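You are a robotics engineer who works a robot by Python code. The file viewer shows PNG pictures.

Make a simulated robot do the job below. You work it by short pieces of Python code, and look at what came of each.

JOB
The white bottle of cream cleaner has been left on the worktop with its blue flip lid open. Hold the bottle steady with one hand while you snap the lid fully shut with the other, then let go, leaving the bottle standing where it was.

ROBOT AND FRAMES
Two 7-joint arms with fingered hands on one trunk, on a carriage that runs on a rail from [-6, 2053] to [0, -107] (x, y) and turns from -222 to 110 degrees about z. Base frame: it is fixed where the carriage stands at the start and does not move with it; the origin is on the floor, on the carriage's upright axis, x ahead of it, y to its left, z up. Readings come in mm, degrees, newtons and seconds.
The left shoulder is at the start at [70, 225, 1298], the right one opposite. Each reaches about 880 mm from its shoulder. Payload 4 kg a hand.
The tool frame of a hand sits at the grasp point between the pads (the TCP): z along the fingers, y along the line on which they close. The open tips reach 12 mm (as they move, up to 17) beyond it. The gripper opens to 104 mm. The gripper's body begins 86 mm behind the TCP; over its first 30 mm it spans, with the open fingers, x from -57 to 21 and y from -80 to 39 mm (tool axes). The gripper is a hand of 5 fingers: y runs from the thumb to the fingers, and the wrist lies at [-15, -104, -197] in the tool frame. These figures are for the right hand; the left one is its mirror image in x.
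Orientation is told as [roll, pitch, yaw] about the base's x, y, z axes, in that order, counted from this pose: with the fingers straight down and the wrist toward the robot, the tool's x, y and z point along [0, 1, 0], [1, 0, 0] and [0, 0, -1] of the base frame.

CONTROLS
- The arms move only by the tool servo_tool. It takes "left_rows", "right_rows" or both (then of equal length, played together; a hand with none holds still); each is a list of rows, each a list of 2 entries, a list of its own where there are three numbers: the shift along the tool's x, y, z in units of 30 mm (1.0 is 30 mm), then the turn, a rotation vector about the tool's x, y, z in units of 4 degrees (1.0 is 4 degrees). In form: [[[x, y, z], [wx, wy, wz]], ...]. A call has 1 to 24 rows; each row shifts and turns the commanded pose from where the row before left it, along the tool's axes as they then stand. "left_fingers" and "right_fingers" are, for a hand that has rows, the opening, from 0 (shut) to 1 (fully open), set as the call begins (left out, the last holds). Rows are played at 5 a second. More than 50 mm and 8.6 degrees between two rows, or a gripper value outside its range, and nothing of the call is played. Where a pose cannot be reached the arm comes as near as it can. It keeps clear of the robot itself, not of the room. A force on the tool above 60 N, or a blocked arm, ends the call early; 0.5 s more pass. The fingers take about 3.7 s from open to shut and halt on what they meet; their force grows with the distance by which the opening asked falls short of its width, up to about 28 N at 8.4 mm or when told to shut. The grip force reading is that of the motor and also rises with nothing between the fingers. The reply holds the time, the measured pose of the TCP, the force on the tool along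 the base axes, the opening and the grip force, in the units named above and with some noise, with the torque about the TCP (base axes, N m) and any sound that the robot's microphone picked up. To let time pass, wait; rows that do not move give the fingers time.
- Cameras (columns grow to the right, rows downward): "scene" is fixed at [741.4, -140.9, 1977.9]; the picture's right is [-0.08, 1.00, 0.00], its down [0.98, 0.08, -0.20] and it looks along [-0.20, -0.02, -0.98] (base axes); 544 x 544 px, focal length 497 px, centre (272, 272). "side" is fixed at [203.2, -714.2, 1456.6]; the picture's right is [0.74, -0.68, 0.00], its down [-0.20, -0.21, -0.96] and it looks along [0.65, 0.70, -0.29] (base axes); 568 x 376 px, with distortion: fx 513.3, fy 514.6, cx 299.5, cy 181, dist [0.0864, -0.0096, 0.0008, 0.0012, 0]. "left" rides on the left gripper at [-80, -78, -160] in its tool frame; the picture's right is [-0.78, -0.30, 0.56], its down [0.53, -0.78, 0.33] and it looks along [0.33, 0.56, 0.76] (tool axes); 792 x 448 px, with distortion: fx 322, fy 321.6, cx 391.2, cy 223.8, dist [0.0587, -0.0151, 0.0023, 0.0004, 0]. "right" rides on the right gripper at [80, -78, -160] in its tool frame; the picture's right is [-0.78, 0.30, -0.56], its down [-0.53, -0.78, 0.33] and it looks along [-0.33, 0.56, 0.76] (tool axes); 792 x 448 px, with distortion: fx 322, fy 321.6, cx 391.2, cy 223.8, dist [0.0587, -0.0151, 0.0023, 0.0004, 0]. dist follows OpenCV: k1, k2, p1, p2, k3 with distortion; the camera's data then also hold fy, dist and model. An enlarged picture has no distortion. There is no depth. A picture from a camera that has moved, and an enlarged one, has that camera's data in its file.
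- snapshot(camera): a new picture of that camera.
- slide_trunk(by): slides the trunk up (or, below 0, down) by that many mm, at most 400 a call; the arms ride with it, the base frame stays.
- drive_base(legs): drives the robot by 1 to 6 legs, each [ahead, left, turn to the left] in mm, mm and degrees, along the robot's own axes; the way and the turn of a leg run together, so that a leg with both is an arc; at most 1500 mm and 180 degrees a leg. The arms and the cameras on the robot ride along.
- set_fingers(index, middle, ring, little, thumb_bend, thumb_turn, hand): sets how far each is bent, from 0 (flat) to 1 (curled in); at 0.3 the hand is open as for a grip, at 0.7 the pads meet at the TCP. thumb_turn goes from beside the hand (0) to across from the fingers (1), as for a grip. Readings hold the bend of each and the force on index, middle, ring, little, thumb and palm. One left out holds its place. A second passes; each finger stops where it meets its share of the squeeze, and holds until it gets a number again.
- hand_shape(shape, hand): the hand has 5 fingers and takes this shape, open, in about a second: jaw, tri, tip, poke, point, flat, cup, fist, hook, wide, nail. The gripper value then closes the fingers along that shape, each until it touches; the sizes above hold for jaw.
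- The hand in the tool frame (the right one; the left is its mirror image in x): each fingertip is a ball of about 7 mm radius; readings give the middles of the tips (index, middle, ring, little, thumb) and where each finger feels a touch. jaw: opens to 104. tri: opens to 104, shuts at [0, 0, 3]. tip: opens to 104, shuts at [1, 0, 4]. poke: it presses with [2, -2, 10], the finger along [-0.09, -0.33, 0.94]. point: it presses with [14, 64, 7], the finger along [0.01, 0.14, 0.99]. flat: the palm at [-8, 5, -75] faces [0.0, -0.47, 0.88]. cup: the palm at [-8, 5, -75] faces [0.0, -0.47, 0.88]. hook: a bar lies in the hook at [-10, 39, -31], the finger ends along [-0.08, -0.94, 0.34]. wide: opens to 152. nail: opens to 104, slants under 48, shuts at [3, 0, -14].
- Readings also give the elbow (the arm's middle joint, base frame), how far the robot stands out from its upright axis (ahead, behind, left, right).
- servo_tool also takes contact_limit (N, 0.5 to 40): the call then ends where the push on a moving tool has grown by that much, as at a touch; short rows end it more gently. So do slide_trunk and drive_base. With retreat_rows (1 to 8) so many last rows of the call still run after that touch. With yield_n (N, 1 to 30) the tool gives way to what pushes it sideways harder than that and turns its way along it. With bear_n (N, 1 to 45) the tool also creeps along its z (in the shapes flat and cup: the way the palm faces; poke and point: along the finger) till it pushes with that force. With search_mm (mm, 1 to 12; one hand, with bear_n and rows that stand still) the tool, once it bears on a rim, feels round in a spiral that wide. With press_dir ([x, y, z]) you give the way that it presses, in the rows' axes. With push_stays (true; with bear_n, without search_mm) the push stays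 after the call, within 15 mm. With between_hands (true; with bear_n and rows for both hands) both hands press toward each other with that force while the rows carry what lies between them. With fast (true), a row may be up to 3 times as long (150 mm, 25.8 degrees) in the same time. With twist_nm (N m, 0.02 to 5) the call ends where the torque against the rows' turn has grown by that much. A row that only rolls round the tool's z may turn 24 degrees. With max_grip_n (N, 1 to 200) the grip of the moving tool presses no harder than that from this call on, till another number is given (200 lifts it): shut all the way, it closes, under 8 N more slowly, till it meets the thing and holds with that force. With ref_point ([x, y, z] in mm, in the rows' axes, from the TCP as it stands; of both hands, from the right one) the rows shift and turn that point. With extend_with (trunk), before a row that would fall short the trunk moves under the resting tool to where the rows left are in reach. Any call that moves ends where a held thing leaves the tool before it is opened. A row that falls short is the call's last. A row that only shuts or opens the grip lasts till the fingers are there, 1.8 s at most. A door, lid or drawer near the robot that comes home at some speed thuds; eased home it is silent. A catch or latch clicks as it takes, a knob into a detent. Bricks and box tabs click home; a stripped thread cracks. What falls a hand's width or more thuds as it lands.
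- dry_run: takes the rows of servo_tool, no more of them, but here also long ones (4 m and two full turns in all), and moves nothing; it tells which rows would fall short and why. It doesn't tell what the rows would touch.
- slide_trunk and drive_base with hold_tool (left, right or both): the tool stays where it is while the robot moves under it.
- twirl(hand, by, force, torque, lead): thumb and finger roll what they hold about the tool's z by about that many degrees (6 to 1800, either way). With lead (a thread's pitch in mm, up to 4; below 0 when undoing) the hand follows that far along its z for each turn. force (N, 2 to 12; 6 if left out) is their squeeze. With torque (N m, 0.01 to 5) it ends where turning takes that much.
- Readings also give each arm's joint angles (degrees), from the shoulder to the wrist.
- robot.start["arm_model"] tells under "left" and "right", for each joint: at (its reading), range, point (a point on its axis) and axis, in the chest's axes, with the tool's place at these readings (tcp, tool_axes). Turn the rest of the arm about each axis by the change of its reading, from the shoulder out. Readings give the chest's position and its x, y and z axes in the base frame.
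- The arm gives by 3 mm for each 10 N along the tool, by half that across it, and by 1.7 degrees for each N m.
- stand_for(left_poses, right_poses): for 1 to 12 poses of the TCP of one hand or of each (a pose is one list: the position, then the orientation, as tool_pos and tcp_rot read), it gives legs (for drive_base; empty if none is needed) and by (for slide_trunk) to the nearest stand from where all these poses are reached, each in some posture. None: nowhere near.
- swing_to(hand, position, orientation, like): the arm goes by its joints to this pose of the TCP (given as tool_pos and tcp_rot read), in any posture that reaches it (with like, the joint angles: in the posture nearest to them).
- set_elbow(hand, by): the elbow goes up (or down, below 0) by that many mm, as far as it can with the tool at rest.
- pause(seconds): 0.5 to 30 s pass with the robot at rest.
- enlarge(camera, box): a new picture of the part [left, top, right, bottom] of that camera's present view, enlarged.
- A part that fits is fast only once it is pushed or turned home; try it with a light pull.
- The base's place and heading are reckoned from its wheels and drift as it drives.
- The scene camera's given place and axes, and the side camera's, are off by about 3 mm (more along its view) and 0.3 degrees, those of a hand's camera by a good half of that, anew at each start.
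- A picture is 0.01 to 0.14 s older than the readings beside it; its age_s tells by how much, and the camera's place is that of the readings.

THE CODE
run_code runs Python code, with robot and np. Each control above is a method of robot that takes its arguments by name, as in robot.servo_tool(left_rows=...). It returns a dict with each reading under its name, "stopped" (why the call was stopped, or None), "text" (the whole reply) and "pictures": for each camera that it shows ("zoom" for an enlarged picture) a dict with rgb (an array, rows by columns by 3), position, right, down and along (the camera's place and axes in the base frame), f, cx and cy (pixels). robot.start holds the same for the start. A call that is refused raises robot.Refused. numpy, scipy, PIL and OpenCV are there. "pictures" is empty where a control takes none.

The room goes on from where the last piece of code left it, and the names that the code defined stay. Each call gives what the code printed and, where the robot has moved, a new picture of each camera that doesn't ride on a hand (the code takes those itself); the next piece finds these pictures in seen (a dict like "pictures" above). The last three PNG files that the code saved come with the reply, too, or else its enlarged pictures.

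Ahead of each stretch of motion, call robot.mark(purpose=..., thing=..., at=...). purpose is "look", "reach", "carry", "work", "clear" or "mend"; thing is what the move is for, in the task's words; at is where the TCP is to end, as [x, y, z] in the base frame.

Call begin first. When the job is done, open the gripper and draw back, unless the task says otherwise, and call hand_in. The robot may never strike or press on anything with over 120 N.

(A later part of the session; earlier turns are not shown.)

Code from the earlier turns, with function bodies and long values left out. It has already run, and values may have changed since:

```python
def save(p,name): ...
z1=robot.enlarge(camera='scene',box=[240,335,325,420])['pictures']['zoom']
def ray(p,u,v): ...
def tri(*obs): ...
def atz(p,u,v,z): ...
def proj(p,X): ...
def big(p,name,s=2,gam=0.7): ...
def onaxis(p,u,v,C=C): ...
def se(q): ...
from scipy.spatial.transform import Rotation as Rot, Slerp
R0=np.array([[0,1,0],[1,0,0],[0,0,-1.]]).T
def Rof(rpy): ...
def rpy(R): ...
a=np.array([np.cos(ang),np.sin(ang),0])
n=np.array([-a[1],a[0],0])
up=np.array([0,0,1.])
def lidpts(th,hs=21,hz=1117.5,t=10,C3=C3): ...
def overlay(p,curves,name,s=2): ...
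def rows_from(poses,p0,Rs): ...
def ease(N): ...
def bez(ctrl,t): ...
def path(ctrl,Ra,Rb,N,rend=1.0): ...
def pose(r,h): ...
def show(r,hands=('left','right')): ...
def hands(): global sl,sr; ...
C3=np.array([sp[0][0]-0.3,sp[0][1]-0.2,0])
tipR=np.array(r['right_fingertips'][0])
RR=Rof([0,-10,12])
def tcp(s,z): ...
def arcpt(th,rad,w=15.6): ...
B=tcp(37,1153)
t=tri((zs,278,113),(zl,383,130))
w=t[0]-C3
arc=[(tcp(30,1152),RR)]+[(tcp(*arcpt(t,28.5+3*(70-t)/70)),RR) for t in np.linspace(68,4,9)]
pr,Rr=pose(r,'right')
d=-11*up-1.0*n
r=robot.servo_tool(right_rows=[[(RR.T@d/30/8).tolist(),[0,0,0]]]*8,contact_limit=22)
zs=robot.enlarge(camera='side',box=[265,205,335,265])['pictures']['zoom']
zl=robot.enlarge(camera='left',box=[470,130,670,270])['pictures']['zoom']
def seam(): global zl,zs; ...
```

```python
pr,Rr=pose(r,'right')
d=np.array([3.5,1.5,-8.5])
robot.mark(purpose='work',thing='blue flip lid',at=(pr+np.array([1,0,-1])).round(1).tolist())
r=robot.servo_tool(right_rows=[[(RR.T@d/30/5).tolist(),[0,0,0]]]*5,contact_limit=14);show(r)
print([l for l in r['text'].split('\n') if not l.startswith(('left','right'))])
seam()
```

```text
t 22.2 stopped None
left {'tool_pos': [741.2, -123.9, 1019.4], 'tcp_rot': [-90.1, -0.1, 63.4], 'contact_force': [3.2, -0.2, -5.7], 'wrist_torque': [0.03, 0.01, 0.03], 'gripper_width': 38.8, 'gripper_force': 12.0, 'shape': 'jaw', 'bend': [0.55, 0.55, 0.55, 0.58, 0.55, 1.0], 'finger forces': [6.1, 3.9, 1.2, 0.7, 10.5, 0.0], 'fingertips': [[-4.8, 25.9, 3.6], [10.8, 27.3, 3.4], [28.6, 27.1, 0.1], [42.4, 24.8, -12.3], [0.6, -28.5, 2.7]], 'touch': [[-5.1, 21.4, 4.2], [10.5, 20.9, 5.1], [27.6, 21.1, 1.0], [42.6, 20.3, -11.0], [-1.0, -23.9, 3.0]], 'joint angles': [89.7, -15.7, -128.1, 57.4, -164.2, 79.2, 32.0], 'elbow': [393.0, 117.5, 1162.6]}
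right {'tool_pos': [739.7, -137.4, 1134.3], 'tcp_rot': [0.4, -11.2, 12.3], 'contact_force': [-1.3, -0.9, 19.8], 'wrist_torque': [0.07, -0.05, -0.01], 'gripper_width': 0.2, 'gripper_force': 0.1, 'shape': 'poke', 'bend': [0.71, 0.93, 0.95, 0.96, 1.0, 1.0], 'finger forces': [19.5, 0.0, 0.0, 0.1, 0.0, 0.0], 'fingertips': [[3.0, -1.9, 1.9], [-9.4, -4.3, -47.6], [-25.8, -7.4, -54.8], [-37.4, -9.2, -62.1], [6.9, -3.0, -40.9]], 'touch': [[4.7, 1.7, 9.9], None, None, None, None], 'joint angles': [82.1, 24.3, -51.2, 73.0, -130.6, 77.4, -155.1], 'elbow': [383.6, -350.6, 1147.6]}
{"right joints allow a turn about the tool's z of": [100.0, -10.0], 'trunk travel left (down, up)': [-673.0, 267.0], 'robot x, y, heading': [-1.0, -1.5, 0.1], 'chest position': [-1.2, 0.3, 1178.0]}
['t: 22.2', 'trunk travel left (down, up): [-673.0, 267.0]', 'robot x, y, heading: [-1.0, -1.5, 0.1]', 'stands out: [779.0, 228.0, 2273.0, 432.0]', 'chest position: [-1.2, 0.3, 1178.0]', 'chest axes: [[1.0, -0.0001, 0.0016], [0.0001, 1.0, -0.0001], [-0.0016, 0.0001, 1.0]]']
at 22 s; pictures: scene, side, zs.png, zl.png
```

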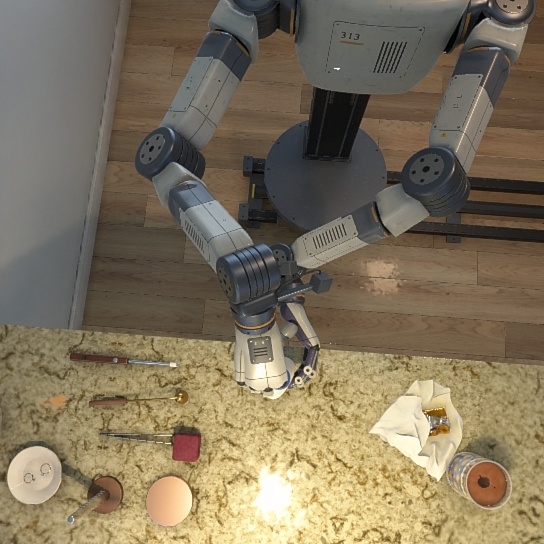

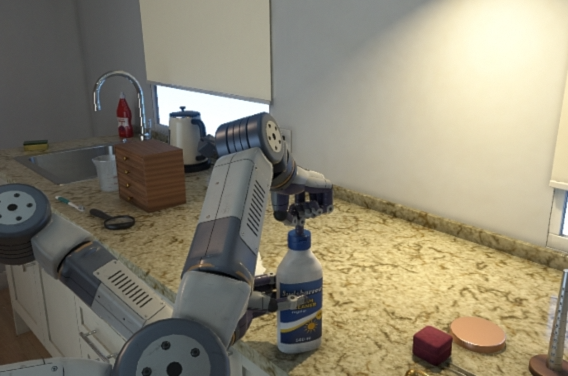

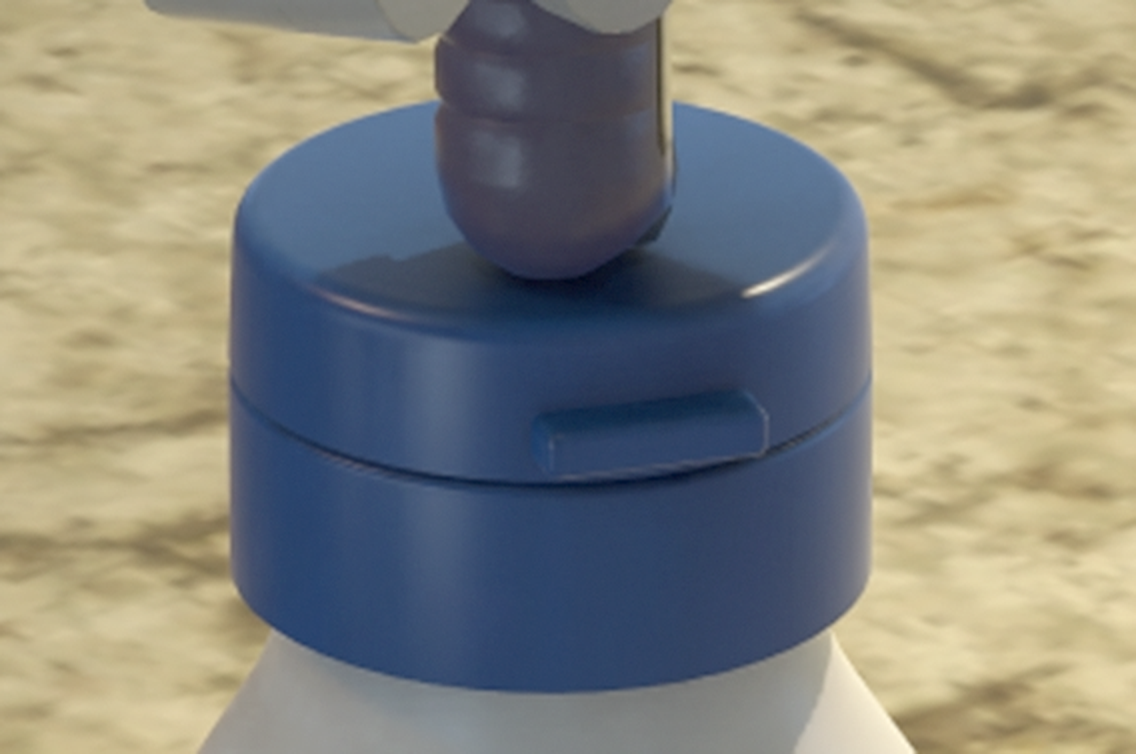

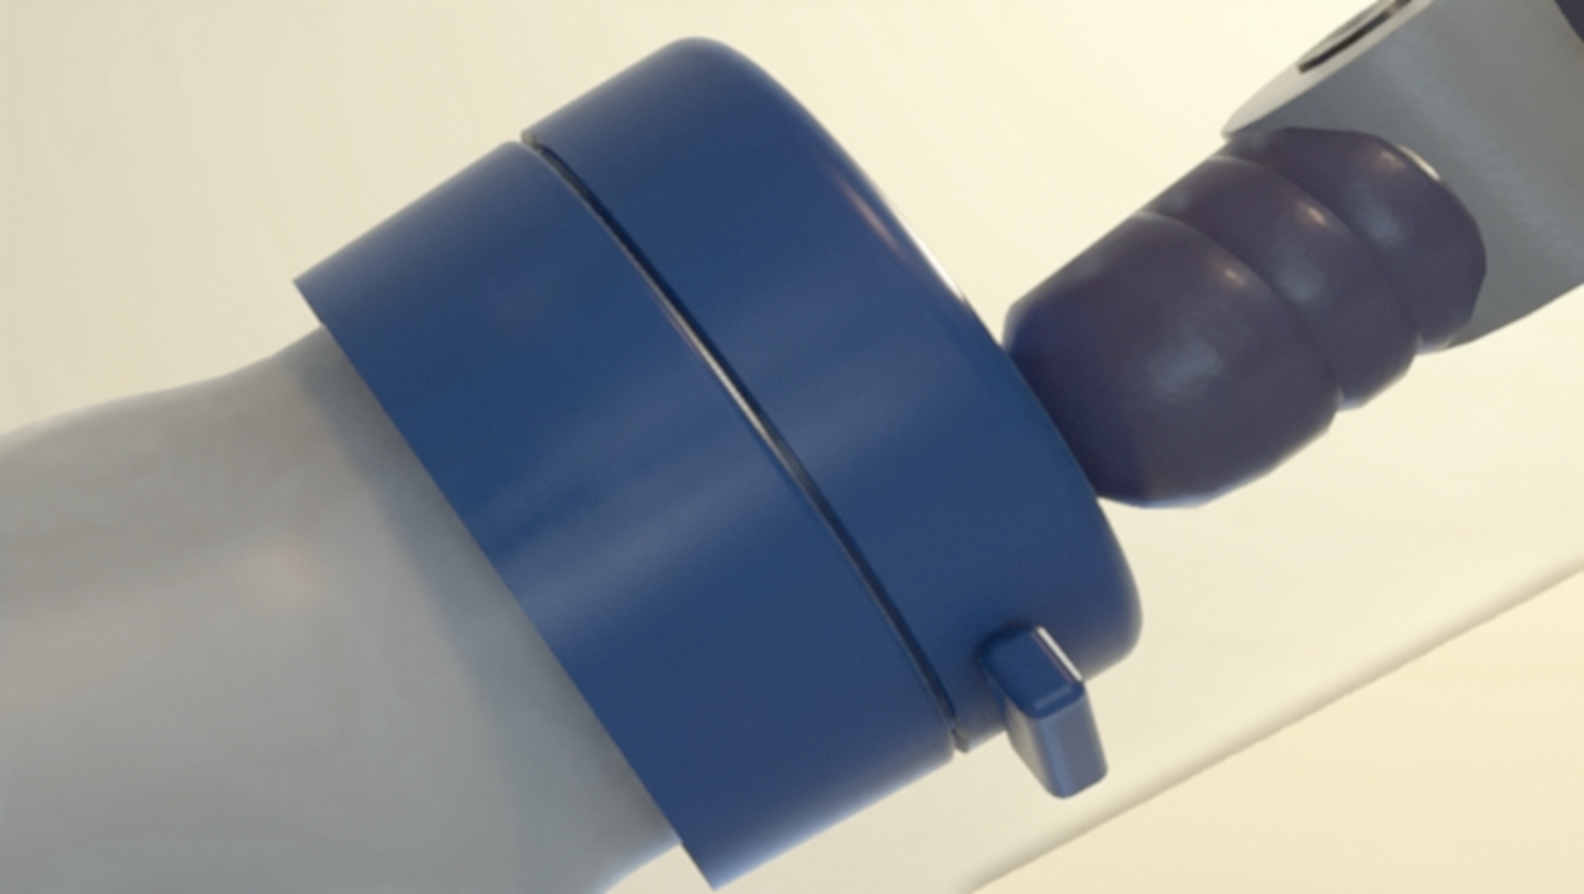

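```python
pr,Rr=pose(r,'right')
robot.mark(purpose='clear',thing='blue flip lid',at=(pr+np.array([-3,-3,25])).round(1).tolist())
steps=[np.array([-1.5,-.7,6]),np.array([-1.5,-.7,10]),np.array([-1,-1,12]),np.array([-2,-2,12])]
r=robot.servo_tool(right_rows=[[(RR.T@d/30).tolist(),[0,0,0]] for d in steps]);show(r)
print([l for l in r['text'].split('\n') if not l.startswith(('left','right'))])
seam()
```

```text
t 23.5 stopped None
left {'tool_pos': [741.2, -125.8, 1019.1], 'tcp_rot': [-90.0, -0.1, 63.4], 'contact_force': [0.6, 0.7, -3.4], 'wrist_torque': [0.07, -0.02, -0.02], 'gripper_width': 38.8, 'gripper_force': 12.1, 'shape': 'jaw', 'bend': [0.55, 0.55, 0.55, 0.58, 0.55, 1.0], 'finger forces': [5.5, 3.7, 1.2, 0.8, 10.9, 0.0], 'fingertips': [[-4.8, 25.9, 3.6], [10.5, 25.4, 3.6], [28.6, 27.1, 0.1], [42.4, 24.8, -12.3], [0.6, -28.5, 2.7]], 'touch': [[-4.9, 20.4, 4.0], [11.5, 21.7, 3.6], [28.1, 20.8, 1.1], [43.8, 19.7, -11.5], [0.0, -23.9, 3.5]], 'joint angles': [89.9, -15.7, -128.0, 57.8, -164.2, 79.4, 32.0], 'elbow': [393.8, 118.3, 1165.7]}
right {'tool_pos': [735.8, -142.2, 1159.5], 'tcp_rot': [0.2, -10.0, 12.3], 'contact_force': [0.5, -0.2, -0.6], 'wrist_torque': [0.03, -0.01, 0.03], 'gripper_width': 0.2, 'gripper_force': 0.0, 'shape': 'poke', 'bend': [0.71, 0.93, 0.95, 0.96, 1.0, 1.0], 'finger forces': [0.0, 0.0, 0.1, 0.0, 0.0, 0.0], 'fingertips': [[1.8, 0.9, 2.9], [-9.4, -4.3, -47.6], [-25.8, -7.4, -54.8], [-37.4, -9.2, -62.1], [7.0, -2.7, -41.1]], 'joint angles': [85.5, 24.1, -51.1, 71.8, -128.5, 80.4, -156.0], 'elbow': [387.2, -350.5, 1164.2]}
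{"right joints allow a turn about the tool's z of": [90.0, -10.0], 'trunk travel left (down, up)': [-673.0, 267.0], 'robot x, y, heading': [-1.0, -1.5, 0.1], 'chest position': [0.6, 0.2, 1177.7]}
['t: 23.5', 'trunk travel left (down, up): [-673.0, 267.0]', 'robot x, y, heading: [-1.0, -1.5, 0.1]', 'stands out: [776.0, 228.0, 2273.0, 431.0]', 'chest position: [0.6, 0.2, 1177.7]', 'chest axes: [[1.0, 0.0, -0.0005], [0.0, 1.0, 0.0001], [0.0005, -0.0001, 1.0]]']
at 24 s; pictures: scene, side, zs.png, zl.png
```

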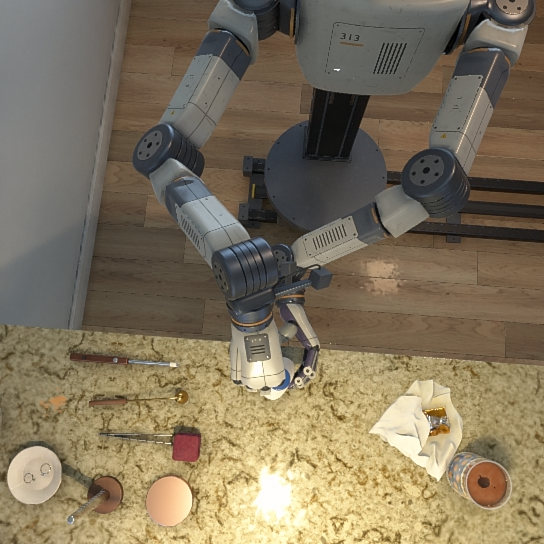

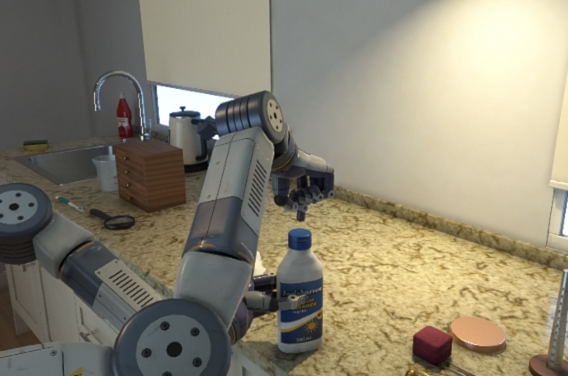

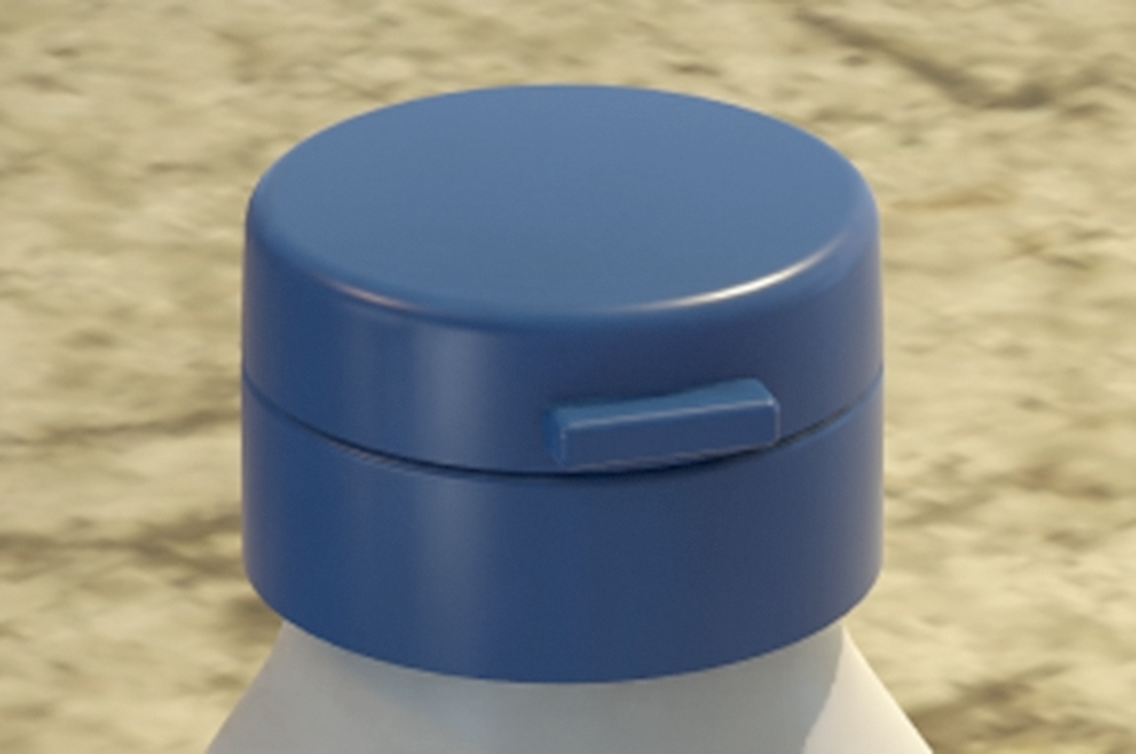

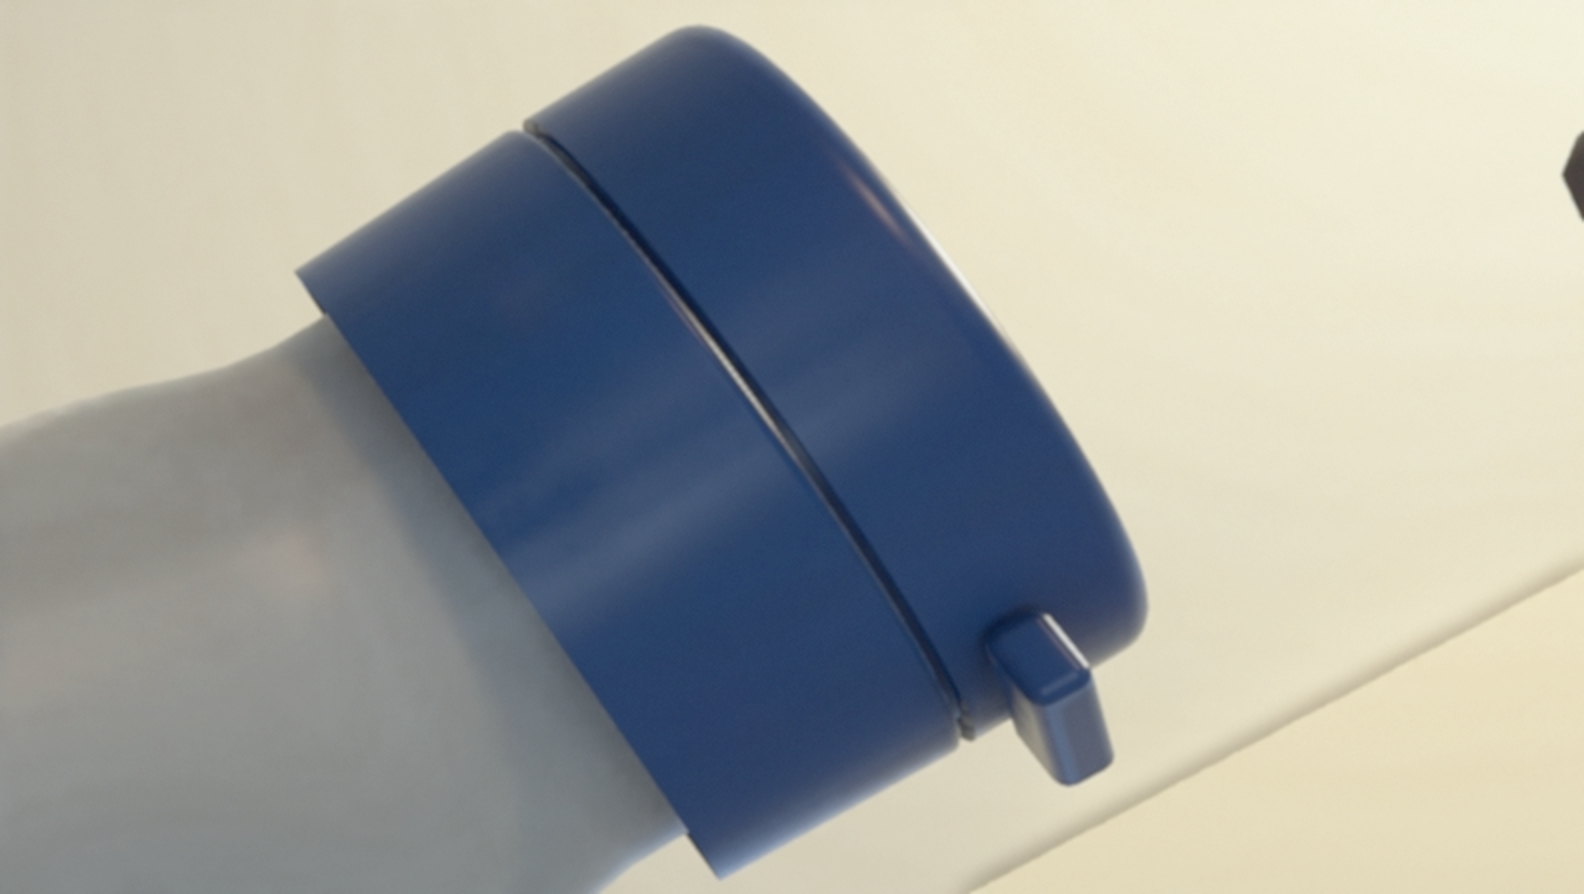

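```python
pl,Rl=pose(r,'left');pr,Rr=pose(r,'right')
EL=pl-150*a+12*n+20*up;ER=np.array([590,-320,1215.])
RE=Slerp([0,1],Rot.from_matrix([Rl,R0]))(0.08).as_matrix()
P1=path([pl,pl-90*a,EL],Rl,Rl,10)
S=Slerp([0,1],Rot.from_matrix([Rl,RE]))
P1=[(q,S(max(0,(i-4)/5)).as_matrix()) for i,(q,Q) in enumerate(P1)]
L=[(pl,Rl)]*8+P1
Rp=path([pr,pr+np.array([-40,-60,45]),ER],Rr,RR,18)
lr=rows_from(L,pl,Rl);rr=rows_from(Rp,pr,Rr)
dr=robot.dry_run(left_rows=lr,right_rows=rr)['text'];print(dr)
if dr.startswith('every row'):
    robot.mark(purpose='clear',thing='bottle of cream cleaner',at=EL.round(1).tolist())
    r=robot.servo_tool(left_rows=lr,right_rows=rr,left_fingers=1.0);show(r)
    print([l for l in r['text'].split('\n') if not l.startswith(('left','right'))])
    zc=robot.enlarge(camera='scene',box=[240,335,325,420])['pictures']['zoom'];big(zc,'zc.png',1,1)
    zs=robot.enlarge(camera='side',box=[225,200,385,360])['pictures']['zoom'];big(zs,'zs.png',1,1)
    hands()
```

```text
every row is in reach
left fingertips at the last pose, as now bent (base frame): [[628.0, -29.0, 1046.0], [627.0, -27.0, 1030.0], [623.0, -22.0, 1013.0], [611.0, -16.0, 1000.0], [599.0, -75.0, 1037.0]]
right fingertips at the last pose, as now bent (base frame): [[589.0, -317.0, 1212.0], [578.0, -331.0, 1260.0], [577.0, -347.0, 1268.0], [576.0, -360.0, 1274.0], [577.0, -315.0, 1255.0]]
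t 27.7 stopped None
left {'tool_pos': [612.1, -49.6, 1039.6], 'tcp_rot': [-83.5, -3.7, 59.6], 'contact_force': [0.0, 0.3, 0.5], 'wrist_torque': [0.02, -0.05, 0.01], 'gripper_width': 97.3, 'gripper_force': 0.1, 'shape': 'jaw', 'bend': [0.3, 0.3, 0.3, 0.3, 0.34, 0.97], 'finger forces': [0.1, 0.0, 0.0, 0.0, 0.1, 0.0], 'fingertips': [[-5.6, 57.8, 3.4], [12.0, 58.5, 3.9], [27.9, 59.9, 0.2], [42.9, 56.6, -18.5], [-0.3, -58.7, 2.7]], 'joint angles': [103.1, -0.3, -128.1, 104.4, -162.6, 99.7, 34.4], 'elbow': [403.6, 209.1, 1245.8]}
right {'tool_pos': [589.2, -321.2, 1215.1], 'tcp_rot': [0.0, -10.2, 11.9], 'contact_force': [-0.1, -0.9, 0.5], 'wrist_torque': [0.0, -0.02, 0.01], 'gripper_width': 0.2, 'gripper_force': 0.1, 'shape': 'poke', 'bend': [0.71, 0.93, 0.95, 0.96, 1.0, 1.0], 'finger forces': [0.0, 0.0, 0.0, 0.0, 0.0, 0.0], 'fingertips': [[3.2, 0.1, 1.6], [-9.4, -4.3, -47.6], [-25.8, -7.4, -54.8], [-37.4, -9.2, -62.1], [7.0, -2.7, -41.1]], 'joint angles': [80.0, 54.3, -35.8, 98.4, -110.7, 92.9, -160.1], 'elbow': [276.8, -495.9, 1159.0]}
{"left joints allow a turn about the tool's z of": [20.0, -270.0], "right joints allow a turn about the tool's z of": [150.0, -10.0], 'trunk travel left (down, up)': [-673.0, 267.0], 'robot x, y, heading': [-1.0, -1.5, 0.1], 'chest position': [0.6, -0.1, 1178.9]}
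['t: 27.7', 'trunk travel left (down, up): [-673.0, 267.0]', 'robot x, y, heading: [-1.0, -1.5, 0.1]', 'stands out: [654.0, 228.0, 2273.0, 574.0]', 'chest position: [0.6, -0.1, 1178.9]', 'chest axes: [[1.0, 0.0, -0.0001], [0.0, 1.0, 0.0], [0.0001, 0.0, 1.0]]']
at 29 s; pictures: scene, side, zc.png, zs.png, h.png
```

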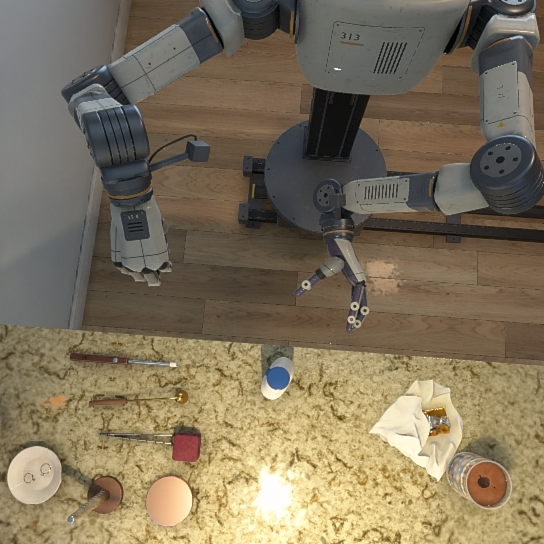

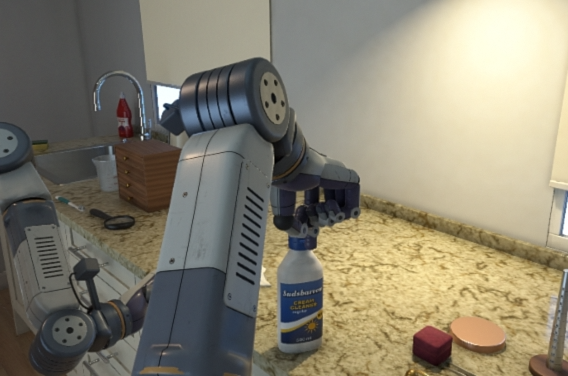

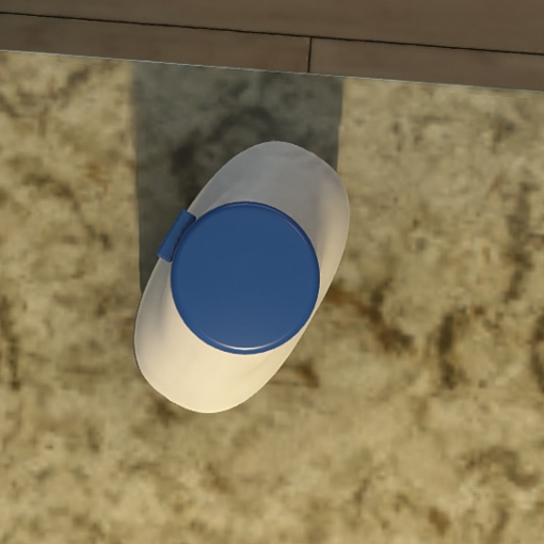

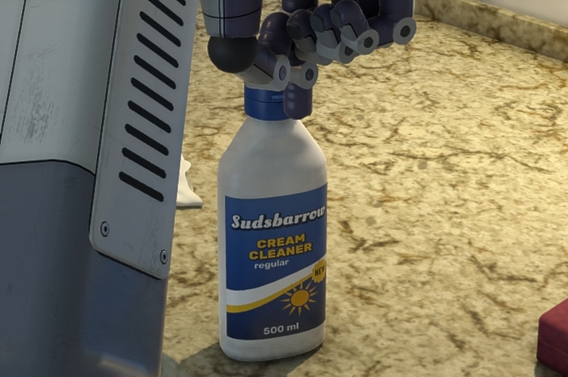

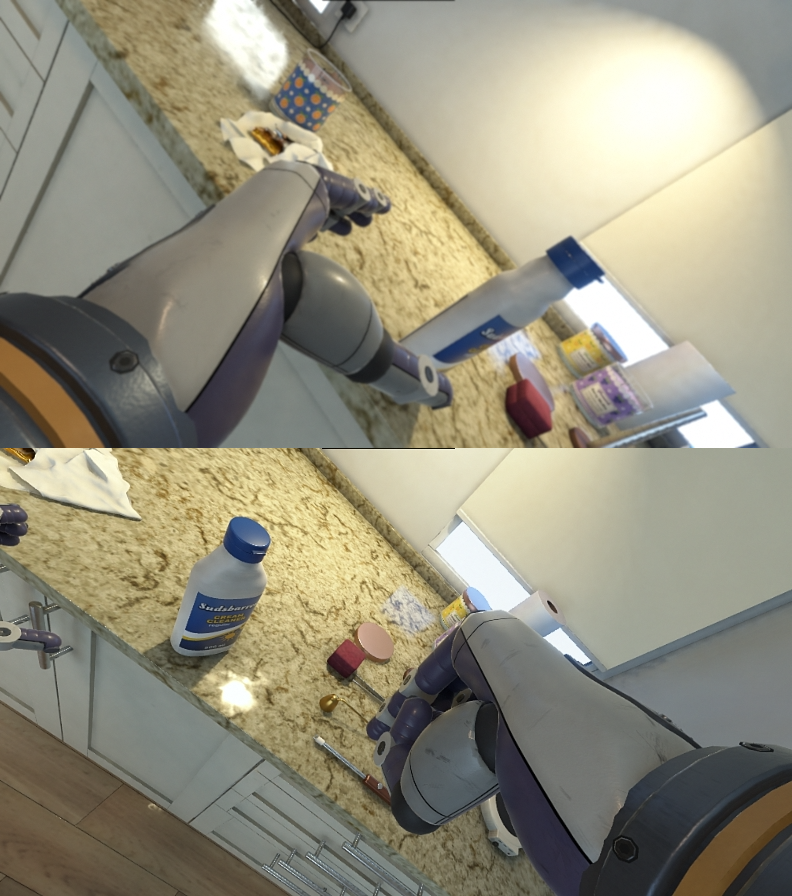

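```python
robot.mark(purpose='clear',thing='blue flip lid',at=r['right_tool_pos'])
r=robot.hand_shape(shape='jaw',hand='right');print(r['left_gripper_width'],r['right_gripper_width'],r['stopped'])
zl=robot.enlarge(camera='left',box=[535,228,620,298])['pictures']['zoom'];big(zl,'zl.png',1)
zr=robot.enlarge(camera='right',box=[205,58,290,128])['pictures']['zoom'];big(zr,'zr.png',1)
print('lid centre',atz(zc,245,277,1125),'start',atz(z1,256,278,1122.5))
```

```text
97.3 98.2 None
lid centre [ 744.8 -130.1 1125. ] start [ 744.8 -127.1 1122.5]
at 30 s; pictures: scene, side, zl.png, zr.png
```

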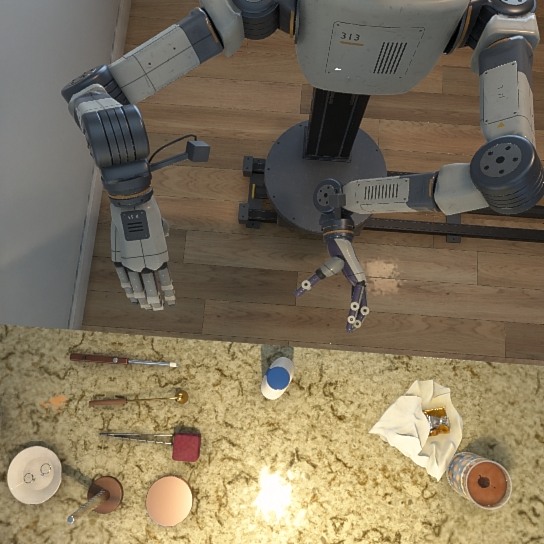

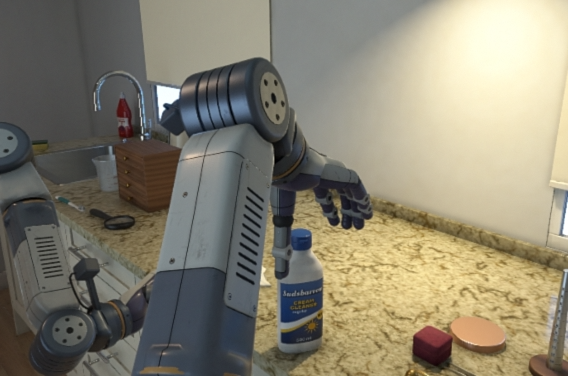

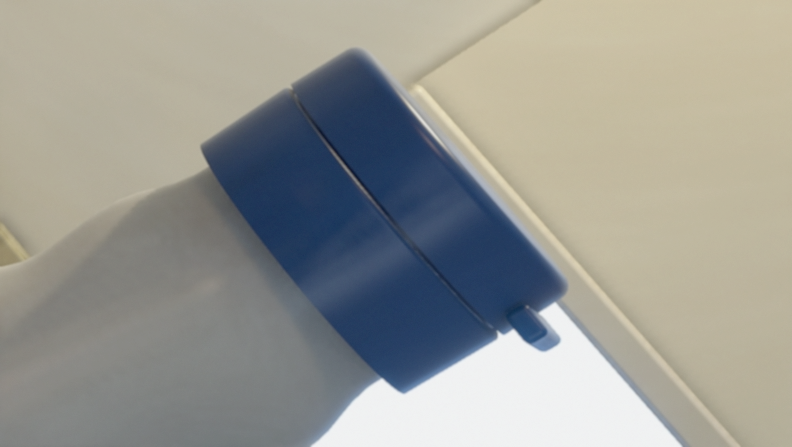

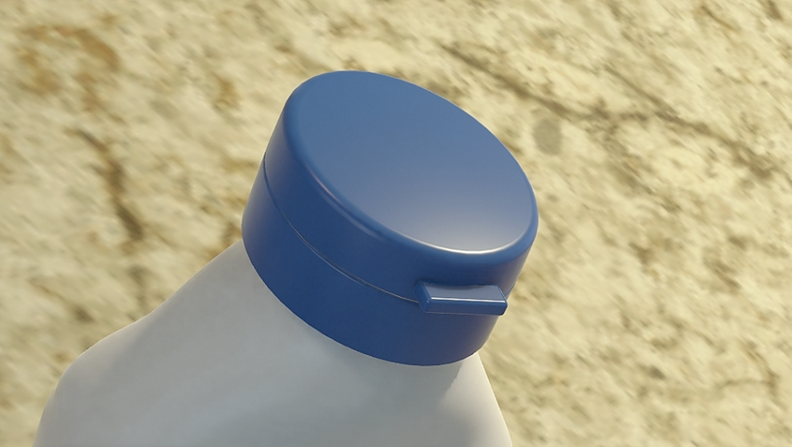

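Request:
hand_in()

```text
Handed in.
```

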